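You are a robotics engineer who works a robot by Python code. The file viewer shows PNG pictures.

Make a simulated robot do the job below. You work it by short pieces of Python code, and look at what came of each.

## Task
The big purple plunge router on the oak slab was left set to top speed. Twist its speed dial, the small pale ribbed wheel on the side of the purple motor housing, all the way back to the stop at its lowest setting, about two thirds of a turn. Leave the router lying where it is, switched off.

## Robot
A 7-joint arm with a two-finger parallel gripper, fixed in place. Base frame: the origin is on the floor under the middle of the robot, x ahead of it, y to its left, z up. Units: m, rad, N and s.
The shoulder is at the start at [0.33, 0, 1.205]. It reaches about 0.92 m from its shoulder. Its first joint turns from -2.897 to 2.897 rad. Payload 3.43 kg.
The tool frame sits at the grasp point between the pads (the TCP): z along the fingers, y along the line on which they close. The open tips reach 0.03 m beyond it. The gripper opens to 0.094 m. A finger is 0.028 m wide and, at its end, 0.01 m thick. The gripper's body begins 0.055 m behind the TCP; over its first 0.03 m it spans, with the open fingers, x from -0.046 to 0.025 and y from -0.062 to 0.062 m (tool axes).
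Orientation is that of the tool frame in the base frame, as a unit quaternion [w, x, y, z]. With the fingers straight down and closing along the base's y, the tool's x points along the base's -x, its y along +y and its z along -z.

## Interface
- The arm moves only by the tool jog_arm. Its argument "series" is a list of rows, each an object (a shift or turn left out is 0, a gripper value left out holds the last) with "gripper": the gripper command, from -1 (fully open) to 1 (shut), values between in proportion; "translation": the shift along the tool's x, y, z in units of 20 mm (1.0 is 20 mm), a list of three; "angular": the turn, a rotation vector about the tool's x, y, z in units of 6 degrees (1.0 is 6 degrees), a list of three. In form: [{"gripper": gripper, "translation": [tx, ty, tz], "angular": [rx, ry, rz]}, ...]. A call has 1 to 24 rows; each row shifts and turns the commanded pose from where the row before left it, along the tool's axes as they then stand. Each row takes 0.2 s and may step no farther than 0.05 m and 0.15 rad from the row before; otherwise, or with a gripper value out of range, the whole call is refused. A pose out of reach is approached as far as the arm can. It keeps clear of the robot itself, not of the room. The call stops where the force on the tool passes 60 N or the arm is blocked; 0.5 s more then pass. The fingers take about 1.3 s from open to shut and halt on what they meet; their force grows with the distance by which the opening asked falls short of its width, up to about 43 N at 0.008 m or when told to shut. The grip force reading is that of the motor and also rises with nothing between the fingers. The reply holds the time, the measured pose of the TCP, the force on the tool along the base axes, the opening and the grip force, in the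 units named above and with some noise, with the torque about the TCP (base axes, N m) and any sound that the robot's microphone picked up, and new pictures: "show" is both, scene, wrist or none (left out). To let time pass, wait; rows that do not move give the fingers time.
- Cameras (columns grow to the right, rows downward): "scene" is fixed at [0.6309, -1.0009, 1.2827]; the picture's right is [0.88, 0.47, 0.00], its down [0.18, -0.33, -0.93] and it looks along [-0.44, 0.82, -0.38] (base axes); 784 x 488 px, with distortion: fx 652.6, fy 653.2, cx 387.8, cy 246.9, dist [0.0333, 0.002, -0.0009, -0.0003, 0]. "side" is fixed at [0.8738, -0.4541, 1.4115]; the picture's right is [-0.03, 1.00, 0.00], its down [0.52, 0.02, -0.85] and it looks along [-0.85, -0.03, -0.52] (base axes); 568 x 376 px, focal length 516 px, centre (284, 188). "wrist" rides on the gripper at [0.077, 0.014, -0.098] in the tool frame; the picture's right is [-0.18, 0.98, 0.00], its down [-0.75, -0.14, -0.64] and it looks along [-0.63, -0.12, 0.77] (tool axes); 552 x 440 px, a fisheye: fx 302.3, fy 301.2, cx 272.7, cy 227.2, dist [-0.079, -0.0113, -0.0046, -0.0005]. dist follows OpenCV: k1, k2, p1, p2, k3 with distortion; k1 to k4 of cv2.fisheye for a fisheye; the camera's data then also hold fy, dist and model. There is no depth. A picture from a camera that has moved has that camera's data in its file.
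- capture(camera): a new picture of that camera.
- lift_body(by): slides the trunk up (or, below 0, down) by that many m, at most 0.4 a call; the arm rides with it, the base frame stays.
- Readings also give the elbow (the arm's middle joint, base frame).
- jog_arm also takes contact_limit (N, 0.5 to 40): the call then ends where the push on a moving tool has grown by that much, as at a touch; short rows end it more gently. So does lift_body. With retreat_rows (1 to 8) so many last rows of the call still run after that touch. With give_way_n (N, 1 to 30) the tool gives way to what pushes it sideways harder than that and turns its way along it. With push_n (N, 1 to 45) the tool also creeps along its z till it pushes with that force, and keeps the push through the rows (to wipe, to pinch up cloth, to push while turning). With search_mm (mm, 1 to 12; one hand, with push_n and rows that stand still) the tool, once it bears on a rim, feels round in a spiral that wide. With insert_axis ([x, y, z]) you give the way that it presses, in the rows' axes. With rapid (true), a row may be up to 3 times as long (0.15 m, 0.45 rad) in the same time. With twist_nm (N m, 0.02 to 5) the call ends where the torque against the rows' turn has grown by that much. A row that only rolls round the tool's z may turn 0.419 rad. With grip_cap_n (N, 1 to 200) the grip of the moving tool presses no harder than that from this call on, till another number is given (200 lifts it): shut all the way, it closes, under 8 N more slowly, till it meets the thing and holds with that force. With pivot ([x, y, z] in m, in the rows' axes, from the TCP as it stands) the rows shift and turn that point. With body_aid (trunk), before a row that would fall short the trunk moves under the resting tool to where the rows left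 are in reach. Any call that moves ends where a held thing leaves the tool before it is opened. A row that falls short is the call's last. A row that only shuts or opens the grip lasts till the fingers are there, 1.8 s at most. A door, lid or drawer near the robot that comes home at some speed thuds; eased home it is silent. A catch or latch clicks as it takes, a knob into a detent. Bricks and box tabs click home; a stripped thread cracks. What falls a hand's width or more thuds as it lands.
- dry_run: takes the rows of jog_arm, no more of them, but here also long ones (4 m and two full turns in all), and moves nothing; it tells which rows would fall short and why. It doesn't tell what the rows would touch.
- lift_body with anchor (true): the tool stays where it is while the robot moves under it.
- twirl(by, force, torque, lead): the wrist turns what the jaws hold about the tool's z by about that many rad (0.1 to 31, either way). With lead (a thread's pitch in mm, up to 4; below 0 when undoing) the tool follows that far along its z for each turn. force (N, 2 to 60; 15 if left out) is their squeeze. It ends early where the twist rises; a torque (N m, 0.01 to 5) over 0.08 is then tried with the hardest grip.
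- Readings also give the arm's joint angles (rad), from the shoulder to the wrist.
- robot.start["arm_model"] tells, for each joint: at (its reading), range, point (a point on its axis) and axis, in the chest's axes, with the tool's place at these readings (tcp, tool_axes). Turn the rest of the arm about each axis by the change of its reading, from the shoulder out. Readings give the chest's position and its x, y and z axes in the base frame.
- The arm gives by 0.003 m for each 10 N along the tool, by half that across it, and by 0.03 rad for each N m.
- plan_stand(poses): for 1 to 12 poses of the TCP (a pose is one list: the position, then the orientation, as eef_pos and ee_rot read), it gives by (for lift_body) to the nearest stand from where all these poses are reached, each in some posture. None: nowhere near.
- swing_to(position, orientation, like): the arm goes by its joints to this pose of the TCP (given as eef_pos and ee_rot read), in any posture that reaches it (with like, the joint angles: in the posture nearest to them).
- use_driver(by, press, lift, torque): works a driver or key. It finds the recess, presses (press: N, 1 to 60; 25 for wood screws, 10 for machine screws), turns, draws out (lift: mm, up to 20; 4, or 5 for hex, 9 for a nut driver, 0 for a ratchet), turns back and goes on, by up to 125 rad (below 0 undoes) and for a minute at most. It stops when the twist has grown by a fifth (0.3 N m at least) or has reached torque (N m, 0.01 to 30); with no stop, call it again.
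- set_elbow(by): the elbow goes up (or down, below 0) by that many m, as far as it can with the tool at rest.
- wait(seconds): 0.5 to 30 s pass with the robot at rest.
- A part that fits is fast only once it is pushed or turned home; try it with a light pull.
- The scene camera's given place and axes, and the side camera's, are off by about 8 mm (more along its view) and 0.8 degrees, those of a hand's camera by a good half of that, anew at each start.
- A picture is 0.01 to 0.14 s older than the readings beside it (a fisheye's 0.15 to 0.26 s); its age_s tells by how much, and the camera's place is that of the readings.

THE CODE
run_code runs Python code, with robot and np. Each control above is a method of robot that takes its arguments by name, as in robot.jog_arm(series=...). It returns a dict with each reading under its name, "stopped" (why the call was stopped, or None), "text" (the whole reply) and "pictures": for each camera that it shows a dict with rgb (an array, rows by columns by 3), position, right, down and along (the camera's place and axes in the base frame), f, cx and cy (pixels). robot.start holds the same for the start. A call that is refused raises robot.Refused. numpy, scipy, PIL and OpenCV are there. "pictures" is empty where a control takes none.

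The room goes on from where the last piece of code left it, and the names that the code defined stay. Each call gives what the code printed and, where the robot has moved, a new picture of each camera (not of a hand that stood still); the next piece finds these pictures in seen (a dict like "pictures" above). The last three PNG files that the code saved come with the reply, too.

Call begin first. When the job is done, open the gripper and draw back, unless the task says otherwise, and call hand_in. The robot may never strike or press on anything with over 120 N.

Request:
begin()

```text
The code runs in /workdir/runs/start0.
time: 0.0
eef_pos: [0.3574, -0.3071, 1.1333]
ee_rot: [0.0, -0.001, 1.0, 0.0]
ft_force: [-0.3, -0.7, 0.4]
torque: [0.01, -0.03, -0.01]
finger_gap: 0.0941
gripper_force: 0.0
joint angles: [0.513, 1.491, 1.094, 2.173, -1.785, -2.007, -2.714]
elbow: [0.6365, -0.2149, 1.191]
trunk travel left (down, up): [-0.4, 0.21]
chest position: [0.3298, -0.0006, 1.2045]
chest axes: [[1.0, 0.0004, -0.0002], [-0.0004, 1.0, 0.0001], [0.0002, -0.0001, 1.0]]
at 0 s; pictures: scene, wrist, side
```

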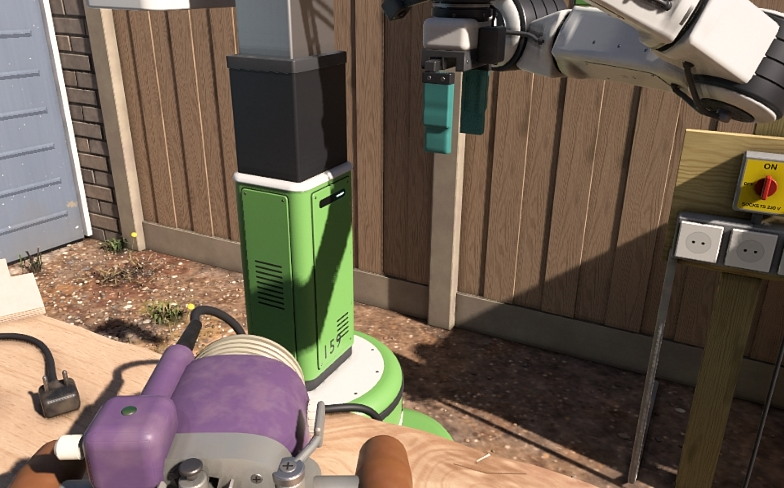

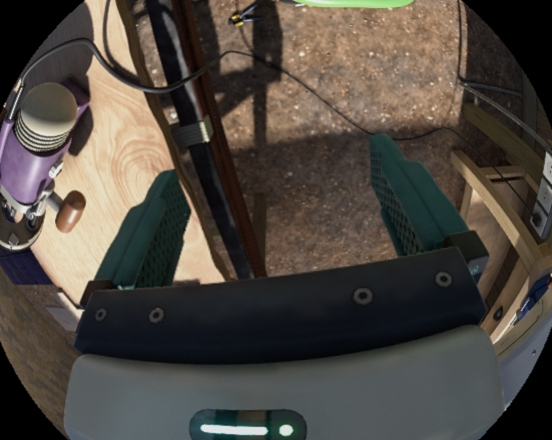

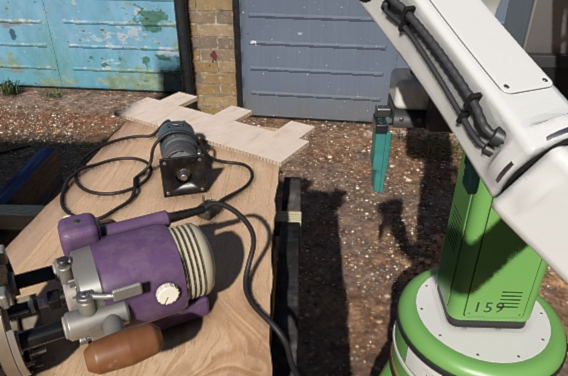

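```python
from PIL import Image
import cv2
print(robot.start.keys())
for k,v in robot.start['pictures'].items():
    print(k,{a:b for a,b in v.items() if a!='rgb'})
print(robot.start['arm_model'])
P=robot.start['pictures']
im=Image.fromarray(P['side']['rgb']).crop((0,180,284,376)).resize((1136,784),Image.LANCZOS); im.save('a.png')
im=Image.fromarray(P['scene']['rgb']).crop((0,280,460,488)).resize((1380,624),Image.LANCZOS); im.save('b.png')
im=Image.fromarray(P['wrist']['rgb']).crop((0,40,200,300)).resize((800,1040),Image.LANCZOS); im.save('c.png')
```

```text
dict_keys(['stopped', 'text', 'time', 'eef_pos', 'ee_rot', 'ft_force', 'torque', 'finger_gap', 'gripper_force', 'joint angles', 'elbow', 'trunk travel left (down, up)', 'chest position', 'chest axes', 'pictures', 'arm_model'])
scene {'position': array([ 0.6309, -1.0009,  1.2827]), 'right': array([0.8813, 0.4725, 0.    ]), 'down': array([ 0.1795, -0.3348, -0.925 ]), 'along': array([-0.4371,  0.8152, -0.3799]), 'f': 652.6, 'cx': 387.8, 'cy': 246.9, 'fy': 653.2, 'dist': array([ 0.0333,  0.002 , -0.0009, -0.0003,  0.    ]), 'model': 'radial', 'age_s': 0.029}
wrist {'position': array([ 0.2808, -0.2932,  1.2316]), 'right': array([0.1836, 0.983 , 0.0012]), 'down': array([ 0.7539, -0.1417,  0.6415]), 'along': array([ 0.6309, -0.1169, -0.7671]), 'f': 302.3, 'cx': 272.7, 'cy': 227.2, 'fy': 301.2, 'dist': array([-0.079 , -0.0113, -0.0046, -0.0005]), 'model': 'fisheye', 'age_s': 0.215}
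side {'position': array([ 0.8738, -0.4541,  1.4115]), 'right': array([-0.0319,  0.9995,  0.    ]), 'down': array([ 0.5238,  0.0167, -0.8517]), 'along': array([-0.8513, -0.0272, -0.524 ]), 'f': 516.5, 'cx': 284.0, 'cy': 188.0, 'age_s': 0.04}
{'at': [0.51225, 1.49069, 1.0938, 2.17293, -1.78617, -2.0073, -2.71451], 'range': [[-2.86234, 2.86234], [-1.15192, 2.16421], [-2.56563, 2.56563], [0.03491, 2.56563], [-2.86234, 2.86234], [-2.00713, 2.00713], [-3.00197, 3.00197]], 'point': [[-0.0002, 0.0001, 0.1003], [-0.0002, 0.0001, 0.0003], [0.0965, -0.0543, -0.0086], [0.307, -0.2109, -0.0122], [0.2385, -0.2825, 0.0395], [0.0272, -0.3079, 0.134], [0.0272, -0.3078, 0.064]], 'axis': [[0.0002, -0.0001, -1.0], [-0.4902, -0.8716, 0.0], [0.8688, -0.4886, -0.0799], [-0.2869, -0.3654, -0.8855], [-0.8246, -0.3762, 0.4224], [-0.4149, 0.9099, 0.0004], [0.0001, 0.0004, -1.0]], 'slides': [False, False, False, False, False, False, False], 'tcp': [0.0272, -0.3078, -0.071], 'tool_axes': [[-1.0, -0.0009, -0.0001], [-0.0009, 1.0, 0.0004], [0.0001, 0.0004, -1.0]]}
at 0 s; pictures: a.png, b.png, c.png
```

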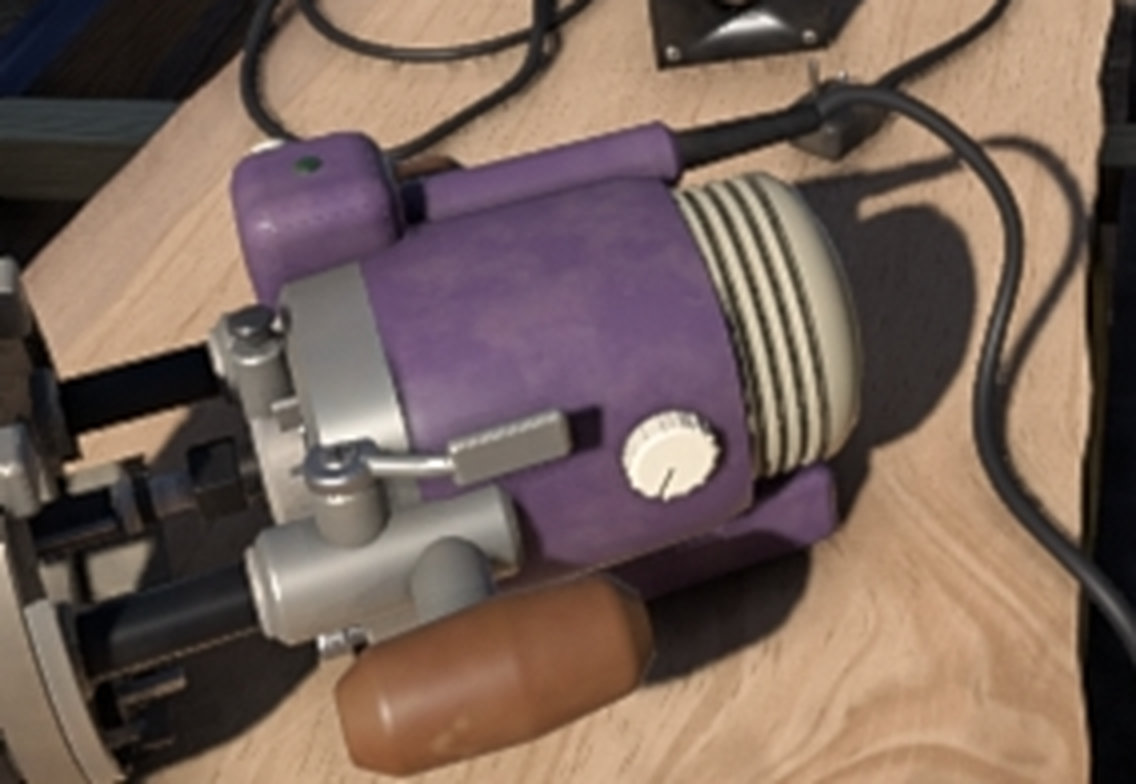

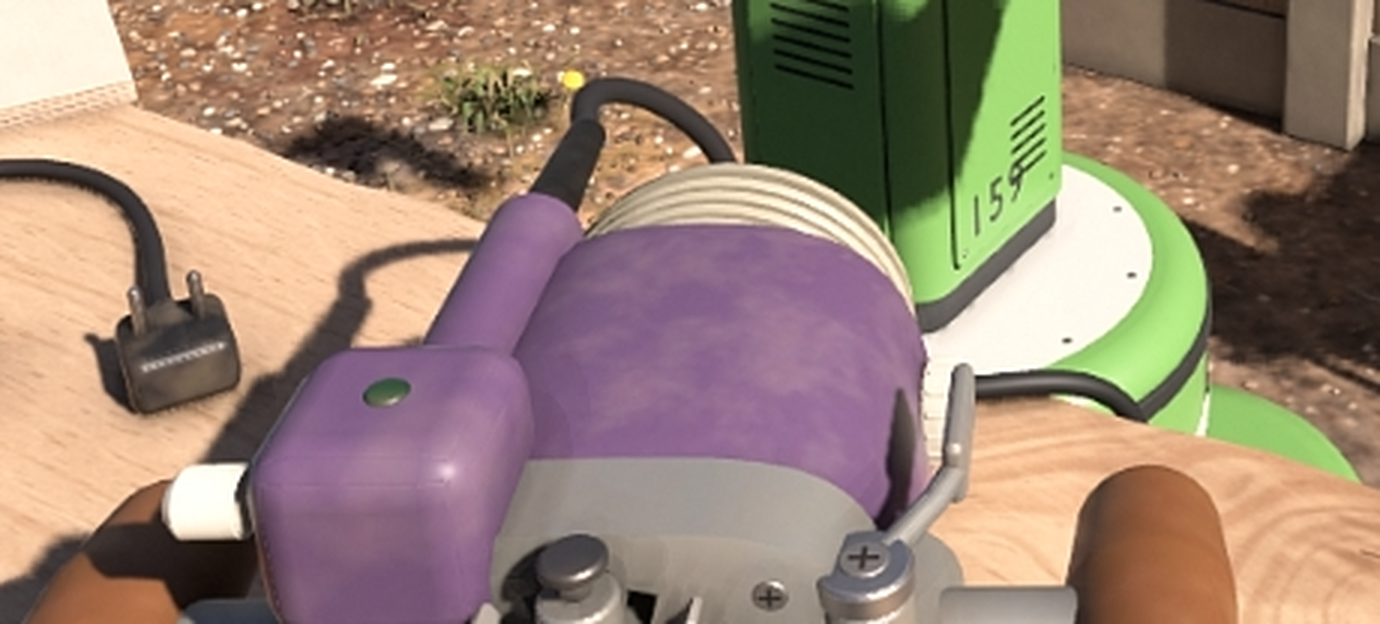

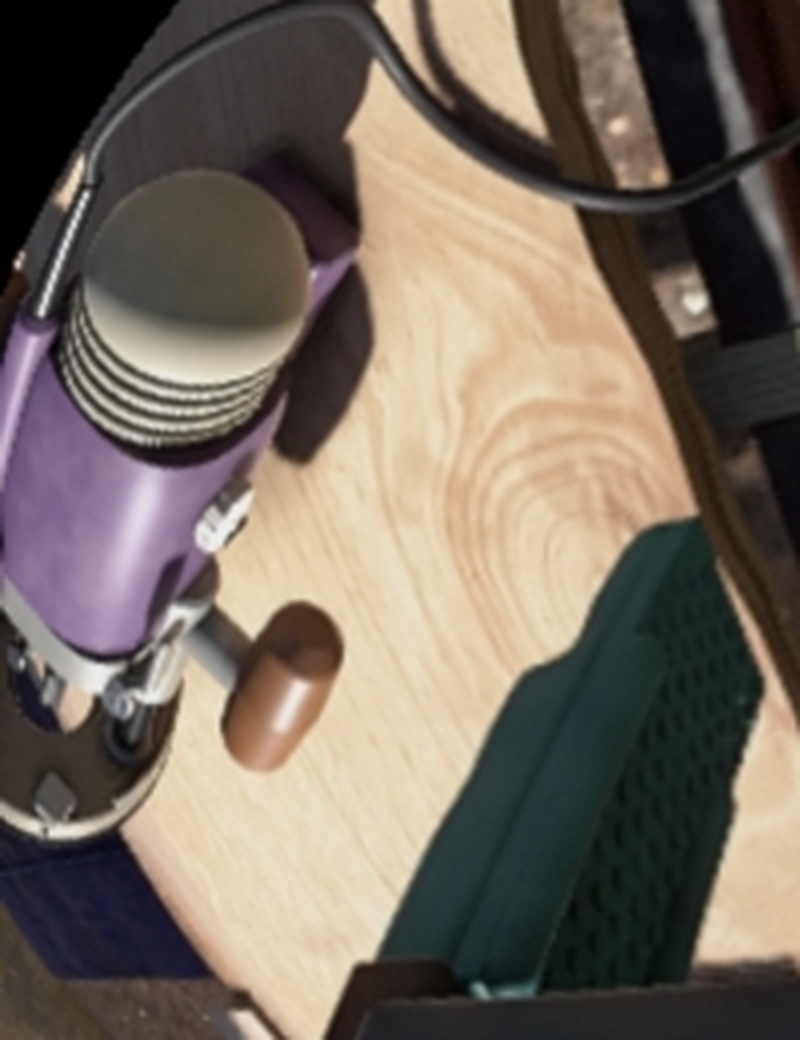

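```python
from scipy.spatial.transform import Rotation as Ro
np.set_printoptions(precision=4,suppress=True)
def K(c): return np.array([[c['f'],0,c['cx']],[0,c.get('fy',c['f']),c['cy']],[0,0,1.]])
def Rc(c): return np.array([c['right'],c['down'],c['along']]).T
def ray(c,u,v):
    p=np.array([[[u,v]]],float)
    m=c.get('model')
    if m=='fisheye': q=cv2.fisheye.undistortPoints(p,K(c),np.array(c['dist']))[0,0]
    elif m=='radial': q=cv2.undistortPoints(p,K(c),np.array(c['dist']))[0,0]
    else: q=np.array([(u-c['cx'])/c['f'],(v-c['cy'])/c['f']])
    d=Rc(c)@np.array([q[0],q[1],1.]); return np.array(c['position']),d/np.linalg.norm(d)
def proj(c,X):
    X=np.atleast_2d(np.array(X,float))
    x=(X-c['position'])@Rc(c)
    m=c.get('model')
    if m=='fisheye': return cv2.fisheye.projectPoints(x[None],np.zeros(3),np.zeros(3),K(c),np.array(c['dist']))[0].reshape(-1,2)
    d=np.array(c['dist']) if m=='radial' else np.zeros(5)
    return cv2.projectPoints(x,np.zeros(3),np.zeros(3),K(c),d)[0].reshape(-1,2)
def tri(obs):
    A=np.zeros((3,3));b=np.zeros(3);rs=[]
    for c,u,v in obs:
        o,d=ray(c,u,v);M=np.eye(3)-np.outer(d,d);A+=M;b+=M@o;rs.append((o,M))
    X=np.linalg.solve(A,b)
    return X,np.array([np.linalg.norm(M@(X-o)) for o,M in rs])
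P0=P
print('dial',tri([(P['side'],168,295.5),(P['wrist'],57,169),(P['scene'],315,413)]))
print('green',tri([(P['side'],77,221),(P['scene'],129,411)]))
print('screw',tri([(P['side'],85,295),(P['scene'],288,466),(P['wrist'],28,215)]))
print('lever tip',tri([(P['side'],140,287),(P['scene'],321,403)]))
print('handle top',tri([(P['side'],158,336),(P['scene'],383,445),(P['wrist'],76,199)]))
print('sleeve end',tri([(P['side'],170,218),(P['scene'],185,346),(P['wrist'],10,120)]))
```

```text
dial (array([ 0.363 , -0.6225,  0.9331]), array([0.0069, 0.0025, 0.0084]))
green (array([ 0.3012, -0.756 ,  1.0051]), array([0.004, 0.004]))
screw (array([ 0.4023, -0.7146,  0.9657]), array([0.0048, 0.0055, 0.0011]))
lever tip (array([ 0.3875, -0.6497,  0.9702]), array([0.0068, 0.0068]))
handle top (array([ 0.4261, -0.6216,  0.9242]), array([0.0064, 0.0063, 0.0015]))
sleeve end (array([ 0.2426, -0.6436,  0.9754]), array([0.0071, 0.0093, 0.0025]))
at 0 s; pictures: none, as the robot has not moved
```

```python
def q2R(q): return Ro.from_quat([q[1],q[2],q[3],q[0]]).as_matrix()
def R2q(R):
    x,y,z,w=Ro.from_matrix(R).as_quat(); return [w,x,y,z]
S={'r':robot.start,'g':-1.0}
def upd(r):
    if 'eef_pos' in r: S['r']=r
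    return r
def pose(): return np.array(S['r']['eef_pos']),q2R(S['r']['ee_rot'])
def rows_to(p1,R1,p0=None,R0=None,step=0.03,ang=0.12,g=None,nmin=1):
    if p0 is None: p0,R0=pose()
    p1=np.array(p1,float)
    rv=Ro.from_matrix(R0.T@R1).as_rotvec()
    n=max(nmin,int(np.ceil(np.linalg.norm(p1-p0)/step)),int(np.ceil(np.linalg.norm(rv)/ang)))
    rows=[];R=R0.copy()
    for i in range(n):
        t=R.T@(p1-p0)/n
        row={'translation':(t/0.02).tolist(),'angular':(rv/n/np.radians(6)).tolist()}
        if g is not None: row['gripper']=g
        rows.append(row); R=R@Ro.from_rotvec(rv/n).as_matrix()
    return rows
def brief(r):
    print({k:r[k] for k in ['stopped','time','eef_pos','ee_rot','ft_force','torque','finger_gap','gripper_force','joint angles','elbow'] if k in r})
def go(p1,R1,step=0.03,ang=0.12,g=None,**kw):
    rows=rows_to(p1,R1,step=step,ang=ang,g=g)
    for i in range(0,len(rows),24):
        r=upd(robot.jog_arm(series=rows[i:i+24],**kw))
        if r['stopped']: print('STOP',r['text']);break
    brief(r);return r
def frame(z,xh):
    z=np.array(z,float);z/=np.linalg.norm(z);x=np.array(xh,float);x=x-z*(x@z);x/=np.linalg.norm(x)
    return np.array([x,np.cross(z,x),z]).T
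p,R=pose()
Rv=R@Ro.from_rotvec([0,0,np.radians(150)]).as_matrix()
print(Rv)
rows=rows_to([0.42,-0.52,1.12],Rv,step=0.05,ang=0.149)
print(len(rows)); print(robot.dry_run(series=rows)['text'])
n0=np.array([0.88,0.3,0.37]);n0/=np.linalg.norm(n0)
D=np.array([0.363,-0.6225,0.933])
for roll in (-90,-45,0,45,90):
    Rg=frame(-n0,[0,0,1])@Ro.from_rotvec([0,0,np.radians(roll)]).as_matrix()
    print(roll,robot.plan_stand(poses=[list(D+0.02*n0)+R2q(Rg),list(D+0.12*n0)+R2q(Rg)])['text'])
```

```text
[[ 0.865   0.5017  0.    ]
 [ 0.5017 -0.865   0.    ]
 [ 0.      0.     -1.    ]]
18
every row is in reach
-90 by: -0.1
-45 by: -0.1
0 by: -0.1
45 by: -0.1
90 by: -0.1
at 0 s; pictures: scene, wrist, side
```

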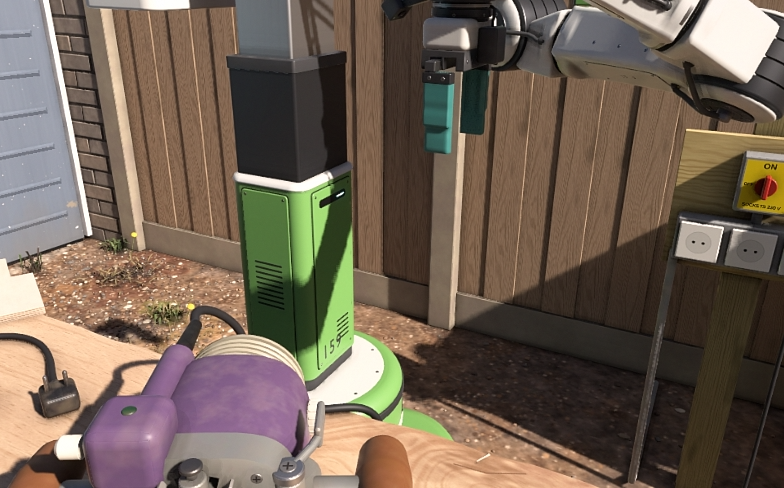

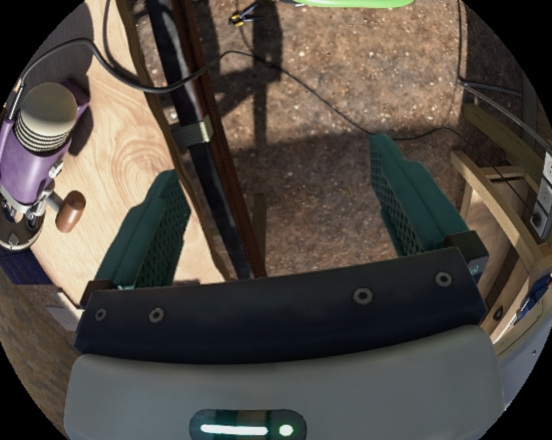

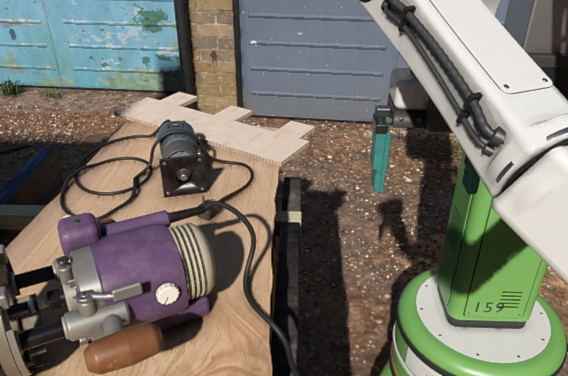

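```python
r=go([0.45,-0.57,1.12],Rv,step=0.03,ang=0.14)
```

```text
{'stopped': None, 'time': 4.4, 'eef_pos': [0.4512, -0.5703, 1.1212], 'ee_rot': [-0.001, 0.966, 0.259, 0.001], 'ft_force': [-0.3, -0.6, 0.3], 'torque': [-0.04, -0.02, 0.0], 'finger_gap': 0.0941, 'gripper_force': 0.1, 'joint angles': [0.731, 1.703, 1.417, 1.147, -1.628, -1.766, 0.724], 'elbow': [0.5819, -0.2724, 1.2609]}
at 4 s; pictures: scene, wrist, side
```

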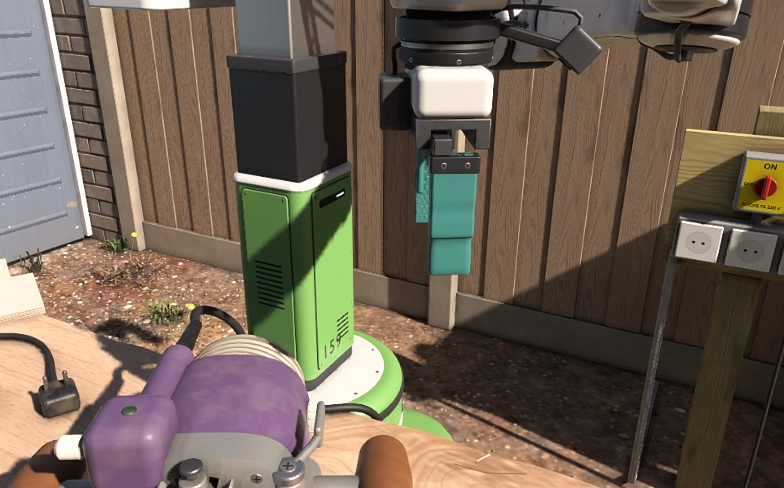

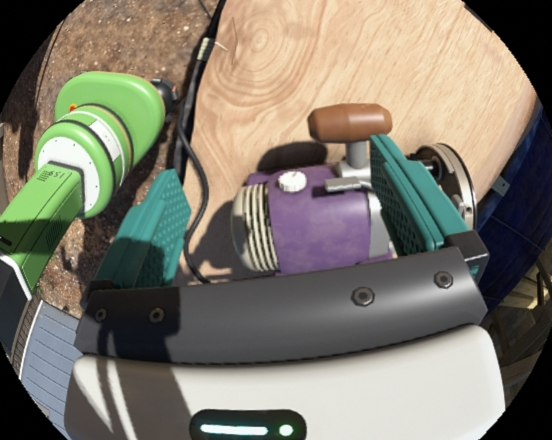

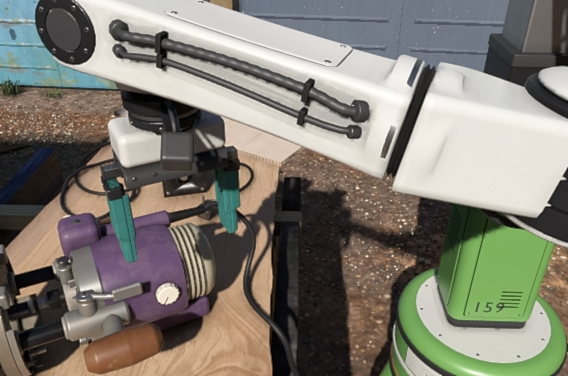

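```python
V=[]
def snap(name=None):
    c=robot.capture(camera='wrist')['pictures']['wrist']; V.append(c); return c
def crop(c,ctr,half,scale,name=None):
    u,v=int(round(ctr[0])),int(round(ctr[1]))
    box=(u-half,v-half,u+half,v+half)
    im=Image.fromarray(c['rgb']).crop(box).resize((2*half*scale,2*half*scale),Image.BICUBIC)
    if name: im.save(name)
    return im,box
c=snap(); print(proj(c,D)); print(crop(c,proj(c,D)[0],80,6,'a.png')[1])
Rb=frame([-0.5*0.92,-0.5*0.38,-0.866],[0.92,0.38,0])
rows=rows_to([0.47,-0.58,1.06],Rb)
print(robot.dry_run(series=rows)['text'])
```

```text
[[291.9343 186.2737]]
(212, 106, 372, 266)
every row is in reach
at 4 s; pictures: scene, wrist, side, a.png
```

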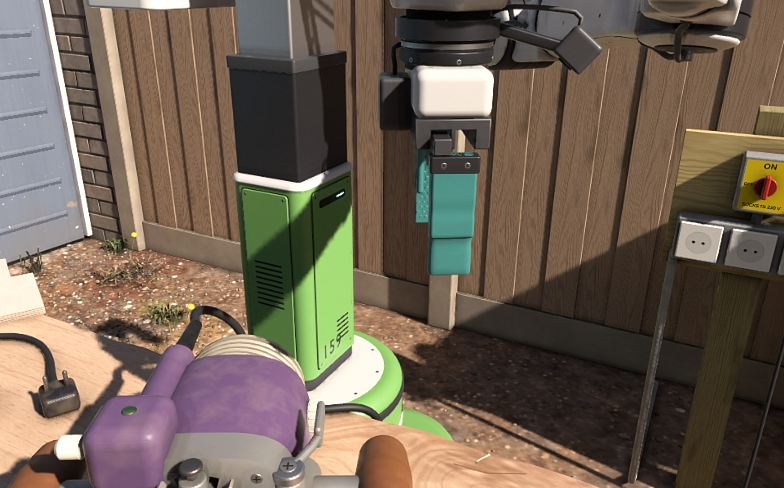

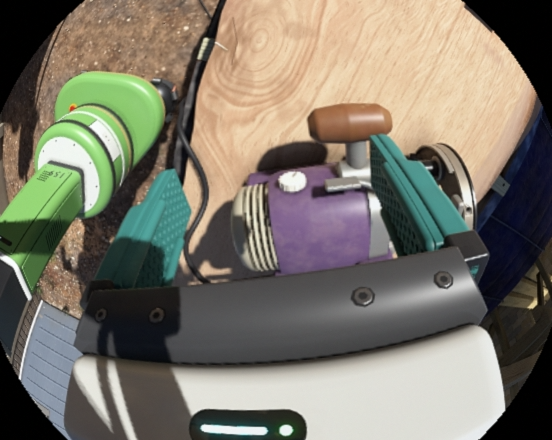

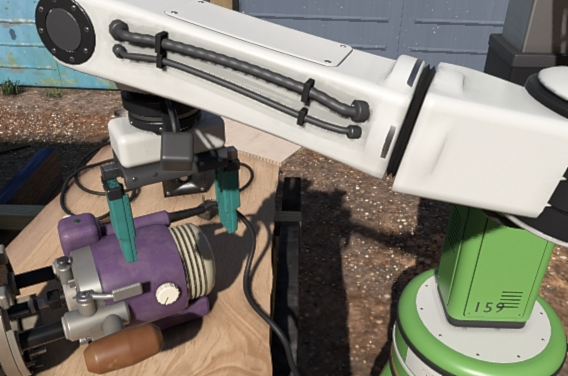

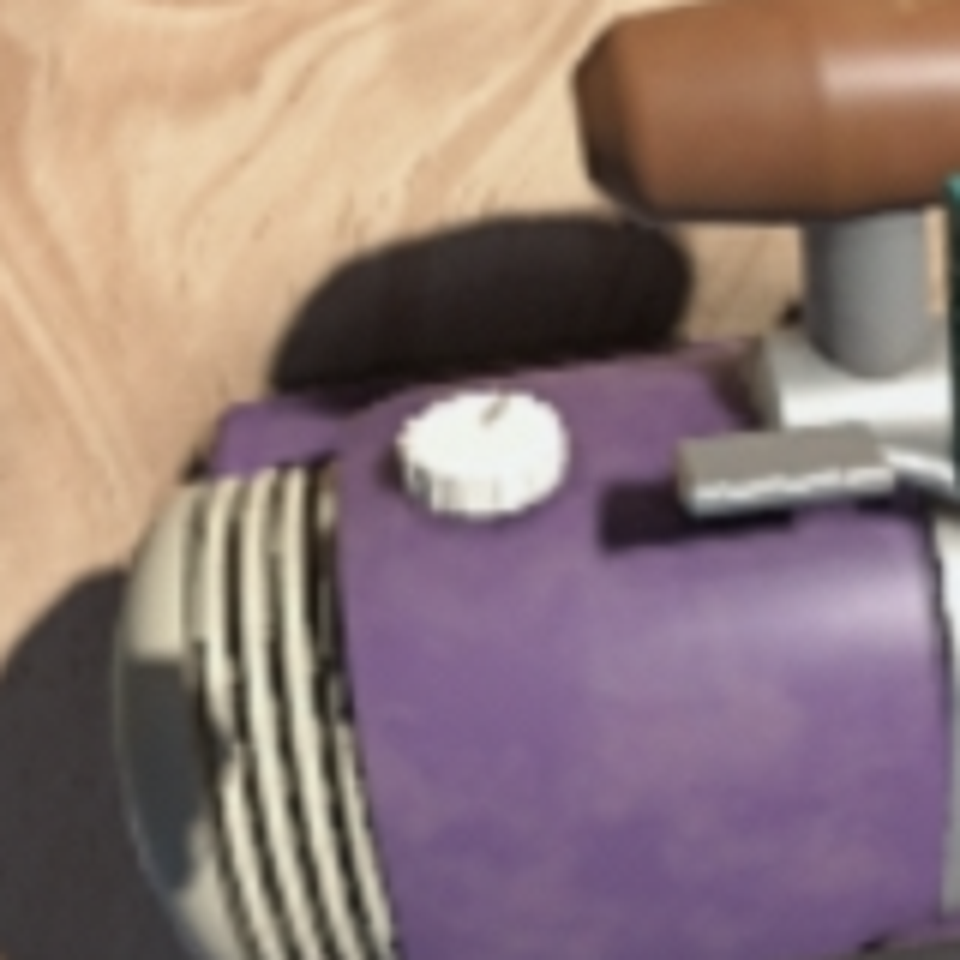

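```python
r=go([0.47,-0.58,1.06],Rb)
robot.wait(seconds=0.5)
c=snap(); print(proj(c,D)); print(crop(c,proj(c,D)[0],80,6,'a.png')[1])
```

```text
{'stopped': None, 'time': 5.9, 'eef_pos': [0.4695, -0.579, 1.0575], 'ee_rot': [0.051, 0.947, 0.188, -0.254], 'ft_force': [-0.6, -0.9, -0.2], 'torque': [0.01, -0.02, -0.02], 'finger_gap': 0.0941, 'gripper_force': 0.1, 'joint angles': [0.56, 1.393, 1.269, 1.182, -1.738, -1.508, 1.031], 'elbow': [0.6221, -0.2238, 1.1511]}
[[279.2444 142.5946]]
(199, 63, 359, 223)
at 6 s; pictures: scene, wrist, side, a.png
```

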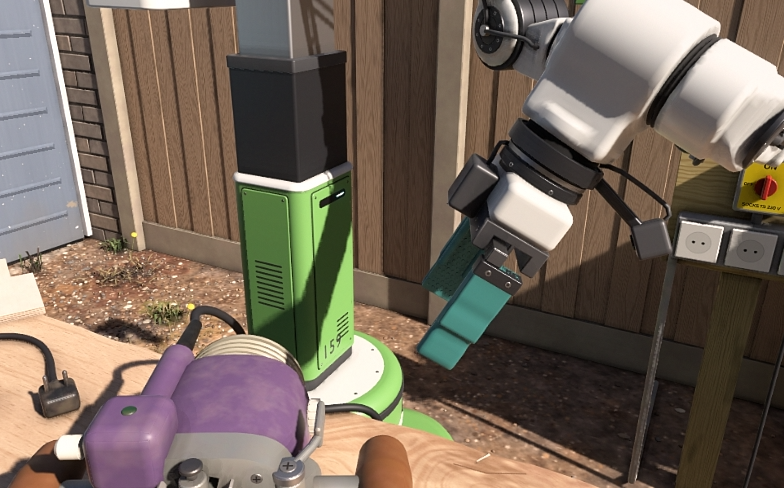

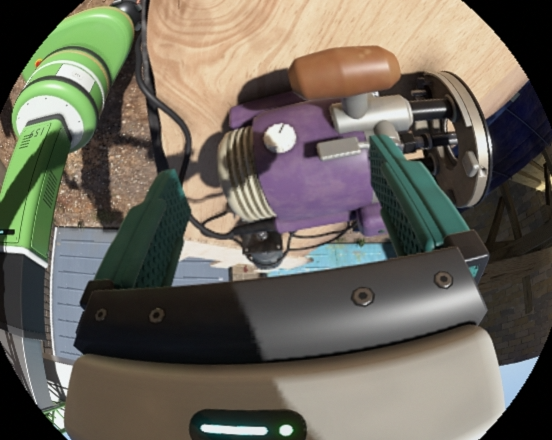

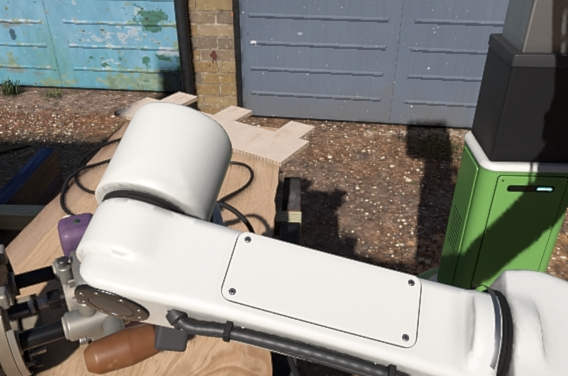

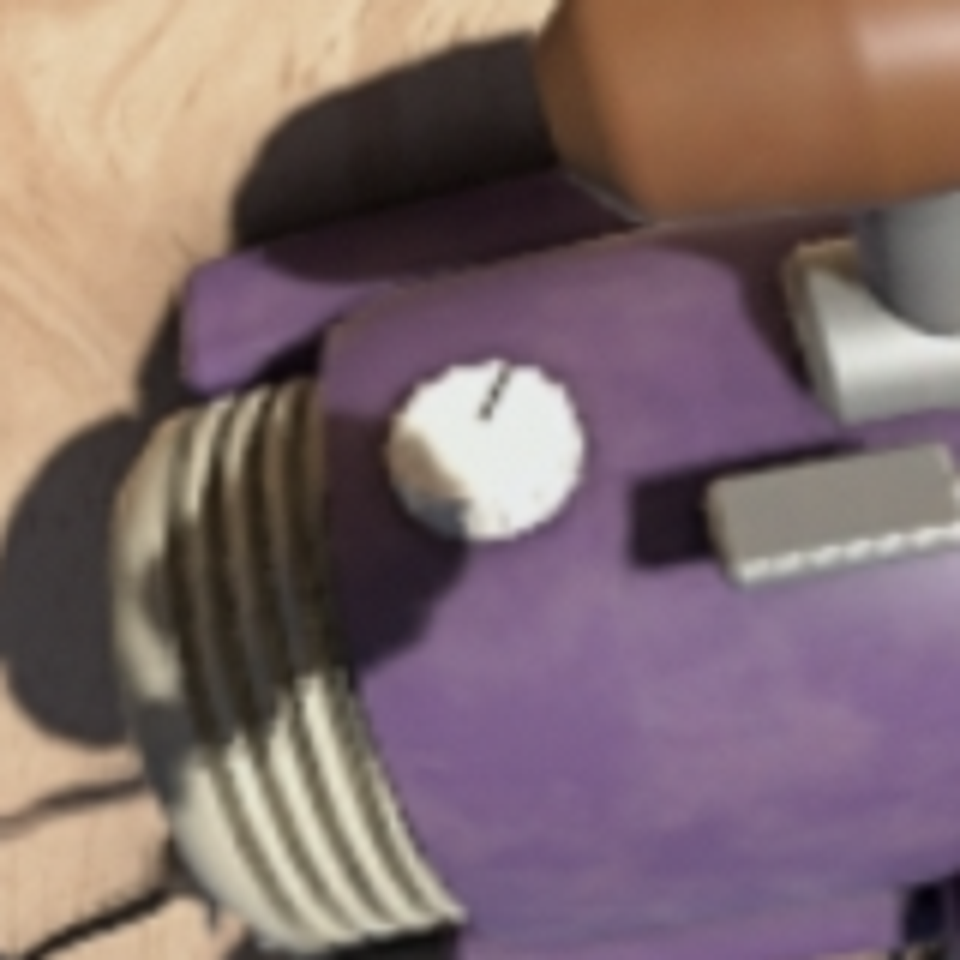

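```python
a=np.array([-0.33,0.944,0]); n=np.array([0.944,0.33,0]); up=np.array([0,0,1.])
r=go([0.45,-0.58,1.09],Rv)
RA=frame([0,0,-1],a)
r=go(D+0.02*n+0.01*a+0.125*up,RA,ang=0.14)
robot.wait(seconds=0.5)
c=snap(); print(proj(c,D)); print(crop(c,proj(c,D)[0],80,6,'a.png')[1])
```

```text
{'stopped': None, 'time': 7.9, 'eef_pos': [0.4486, -0.5794, 1.091], 'ee_rot': [0.0, 0.965, 0.262, -0.002], 'ft_force': [0.0, 0.3, 1.4], 'torque': [0.0, 0.01, -0.01], 'finger_gap': 0.0941, 'gripper_force': 0.0, 'joint angles': [0.75, 1.677, 1.452, 1.117, -1.618, -1.721, 0.735], 'elbow': [0.5715, -0.2768, 1.2472]}
{'stopped': None, 'time': 10.4, 'eef_pos': [0.3794, -0.6083, 1.058], 'ee_rot': [0.001, 0.58, 0.815, 0.003], 'ft_force': [-0.3, 0.7, -0.2], 'torque': [0.04, -0.01, 0.02], 'finger_gap': 0.0941, 'gripper_force': 0.2, 'joint angles': [0.915, 1.618, 1.468, 1.044, -1.555, -1.689, -0.721], 'elbow': [0.5273, -0.3165, 1.2274]}
[[248.5641 134.745 ]]
(169, 55, 329, 215)
at 11 s; pictures: scene, wrist, side, a.png
```

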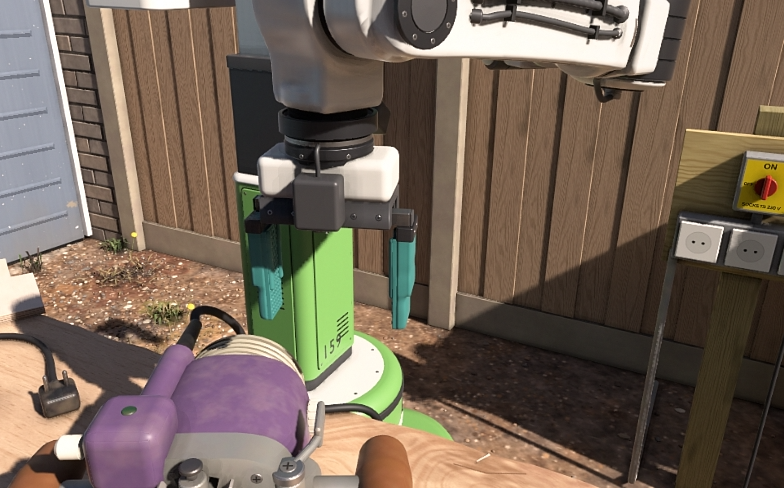

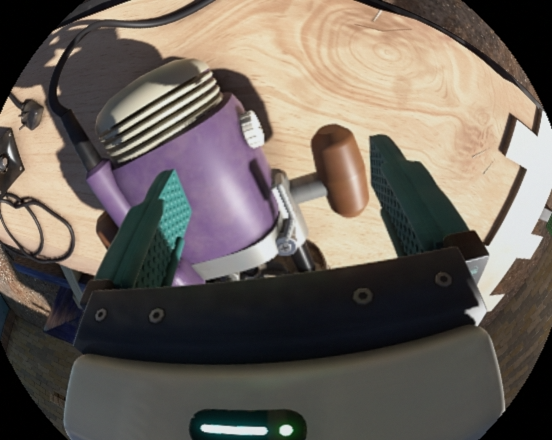

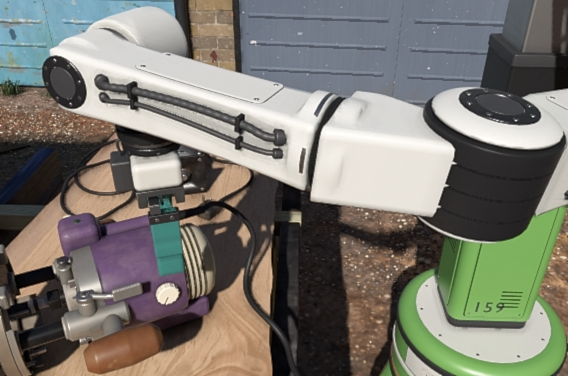

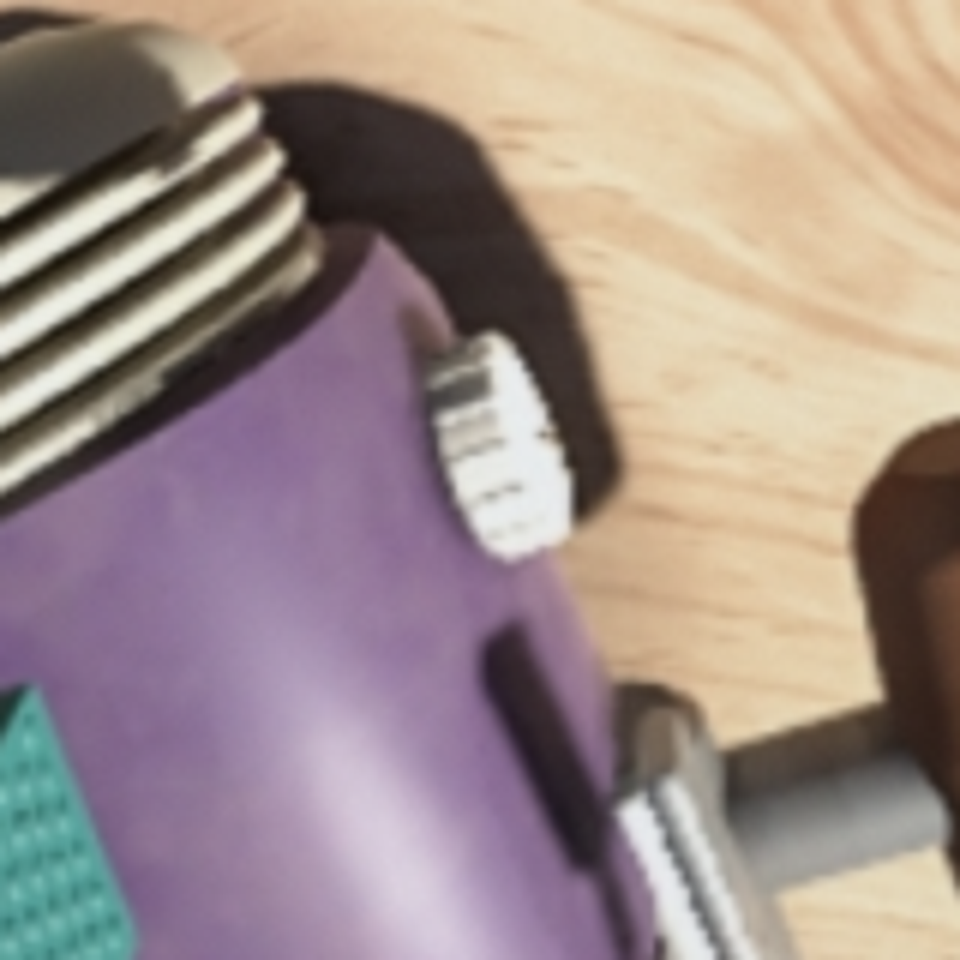

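```python
RC=frame([0,0,-1],n)
r=go(D+0.0*n+0.01*a+0.125*up,RC,ang=0.14)
robot.wait(seconds=0.5)
c=snap(); print(proj(c,D)); print(crop(c,proj(c,D)[0],80,6,'a.png')[1])
RB=frame([0,0,-1],-a)
r=go(D+0.03*n+0.01*a+0.125*up,RB,ang=0.14)
robot.wait(seconds=0.5)
c=snap(); print(proj(c,D)); print(crop(c,proj(c,D)[0],80,6,'b.png')[1])
Image.fromarray(V[3]['rgb']).resize((1104,880),Image.BICUBIC).save('c.png')
```

```text
{'stopped': None, 'time': 13.6, 'eef_pos': [0.3604, -0.6133, 1.0583], 'ee_rot': [0.0, 0.986, 0.165, -0.001], 'ft_force': [-0.8, 0.2, 0.1], 'torque': [-0.02, -0.01, -0.03], 'finger_gap': 0.0941, 'gripper_force': 0.1, 'joint angles': [0.953, 1.602, 1.447, 1.025, -1.538, -1.691, 0.833], 'elbow': [0.5137, -0.3242, 1.228]}
[[283.8597 118.4471]]
(204, 38, 364, 198)
{'stopped': None, 'time': 16.9, 'eef_pos': [0.3873, -0.6037, 1.0577], 'ee_rot': [0.001, 0.815, -0.579, -0.001], 'ft_force': [0.3, -0.5, -0.2], 'torque': [-0.04, 0.01, 0.01], 'finger_gap': 0.0941, 'gripper_force': 0.0, 'joint angles': [0.885, 1.611, 1.463, 1.07, -1.555, -1.682, 2.419], 'elbow': [0.5337, -0.3084, 1.2252]}
[[309.2062 103.8074]]
(229, 24, 389, 184)
at 17 s; pictures: scene, wrist, side, a.png, b.png, c.png
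```

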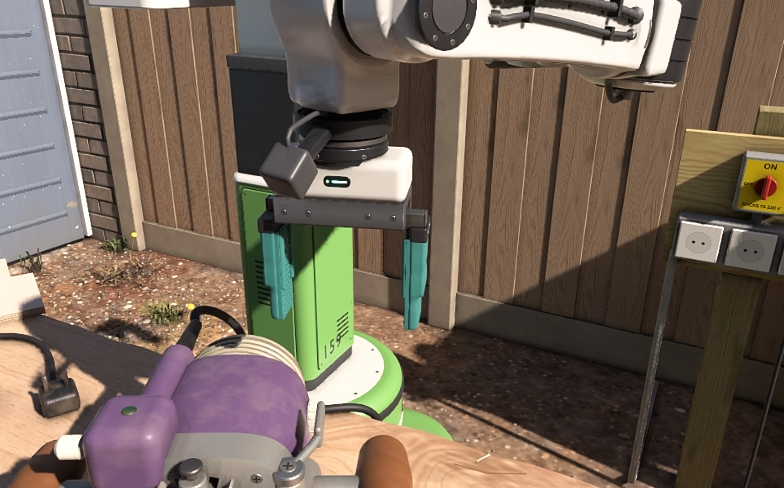

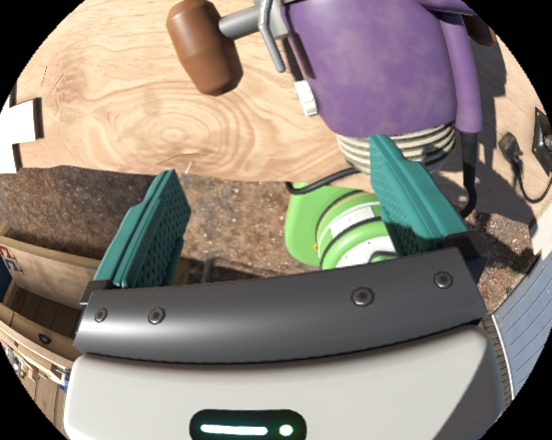

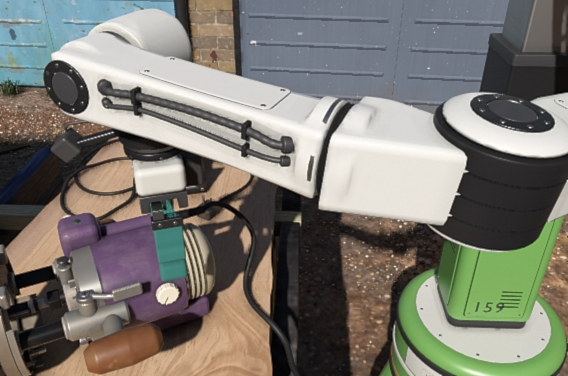

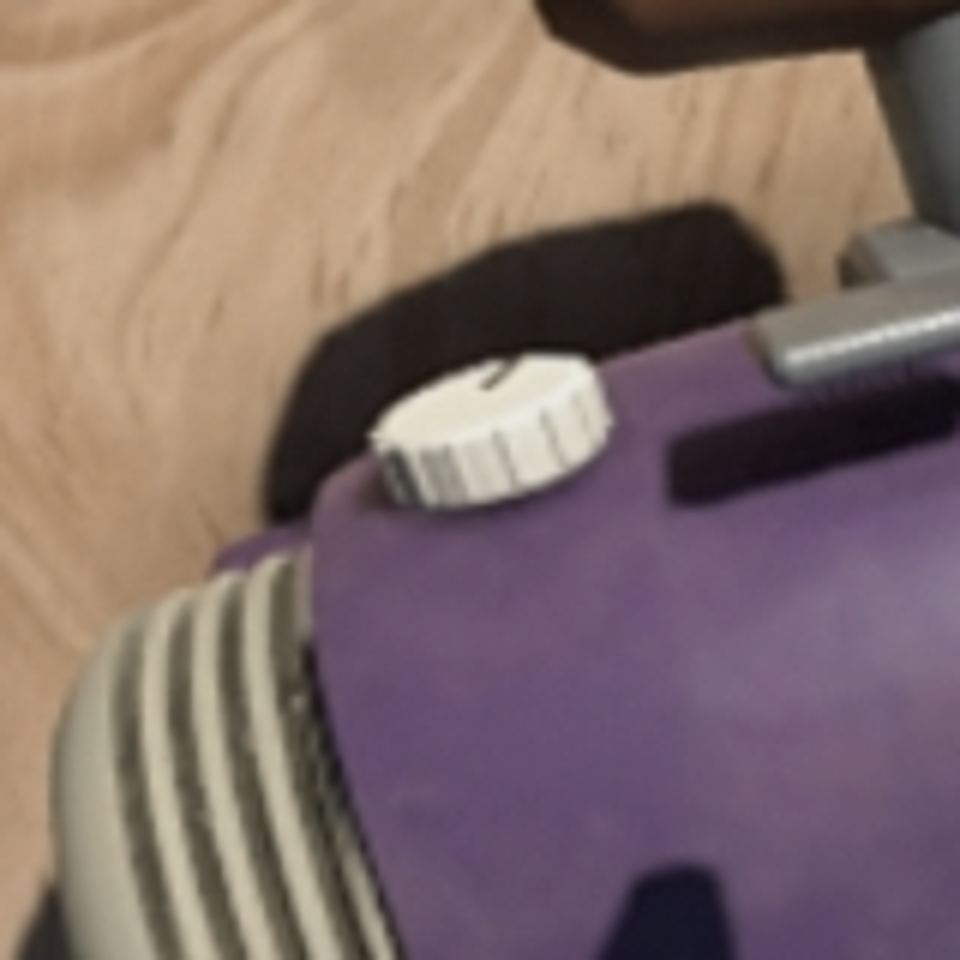

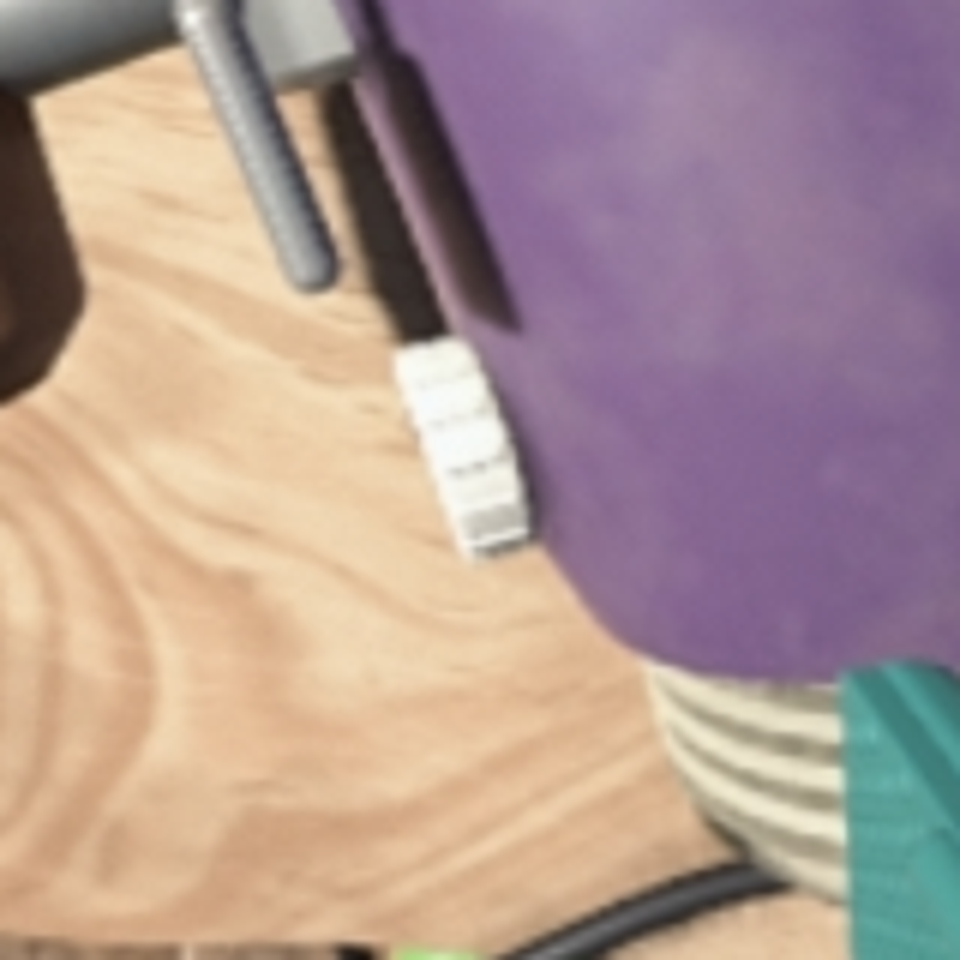

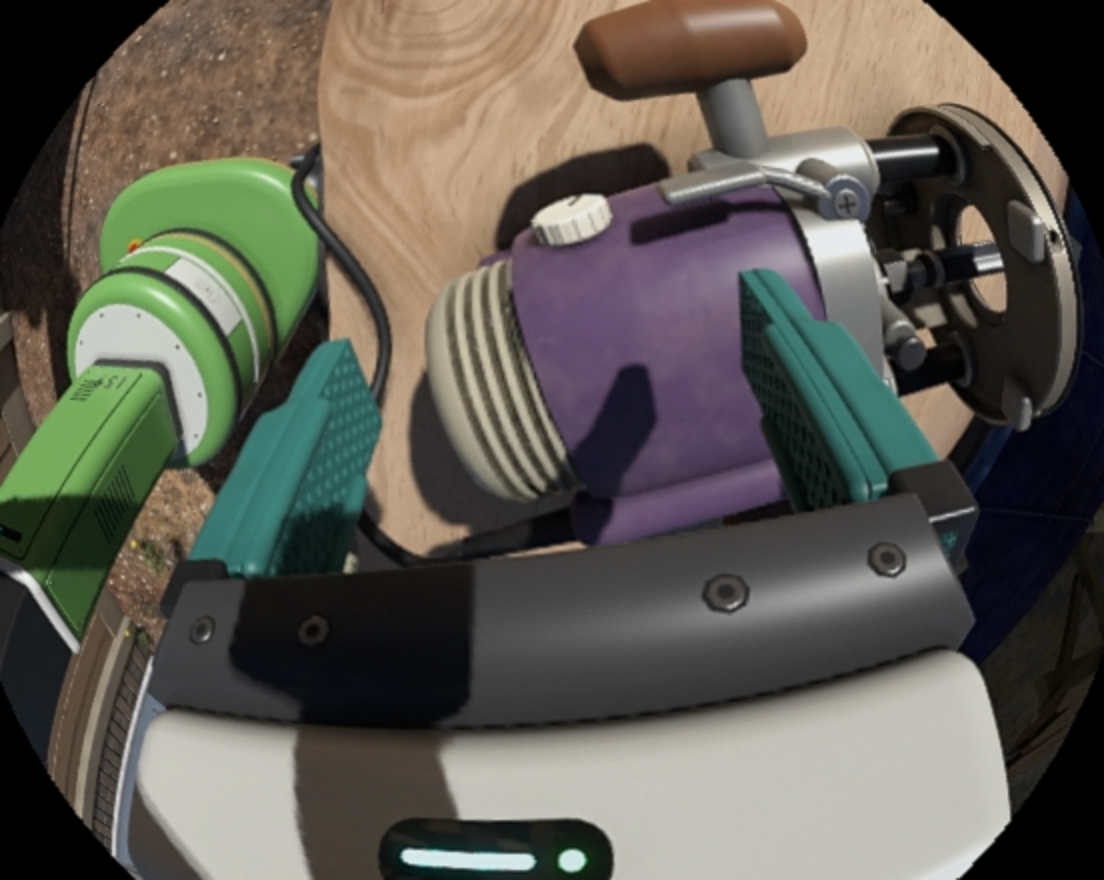

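```python
print(robot.capture(camera='wrist').keys())
# camera nominal mount in tool frame
p,R=pose(); c=V[-1]
tm=R.T@(c['position']-p); Rm=R.T@Rc(c); print(tm,Rm)
def rect(c,z,x0=0.2,x1=0.7,y0=-0.9,y1=-0.4,res=0.001):
    xs=np.arange(x0,x1,res);ys=np.arange(y0,y1,res)
    X,Y=np.meshgrid(xs,ys);Pp=np.stack([X,Y,np.full_like(X,z)],-1).reshape(-1,3)
    uv=proj(c,Pp).reshape(len(ys),len(xs),2).astype(np.float32)
    return cv2.remap(c['rgb'],uv[...,0],uv[...,1],cv2.INTER_CUBIC),uv
ims=[rect(c,0.84)[0] for c in V+[P0['wrist']]]
Image.fromarray(np.vstack([np.hstack(ims[:3]),np.hstack(ims[3:6])])).save('a.png')
```

```text
dict_keys(['stopped', 'text', 'taken', 'pictures'])
[ 0.0771  0.0128 -0.098 ] [[-0.179  -0.7555 -0.6303]
 [ 0.9838 -0.1377 -0.1144]
 [-0.0004 -0.6405  0.7679]]
at 17 s; pictures: a.png
```

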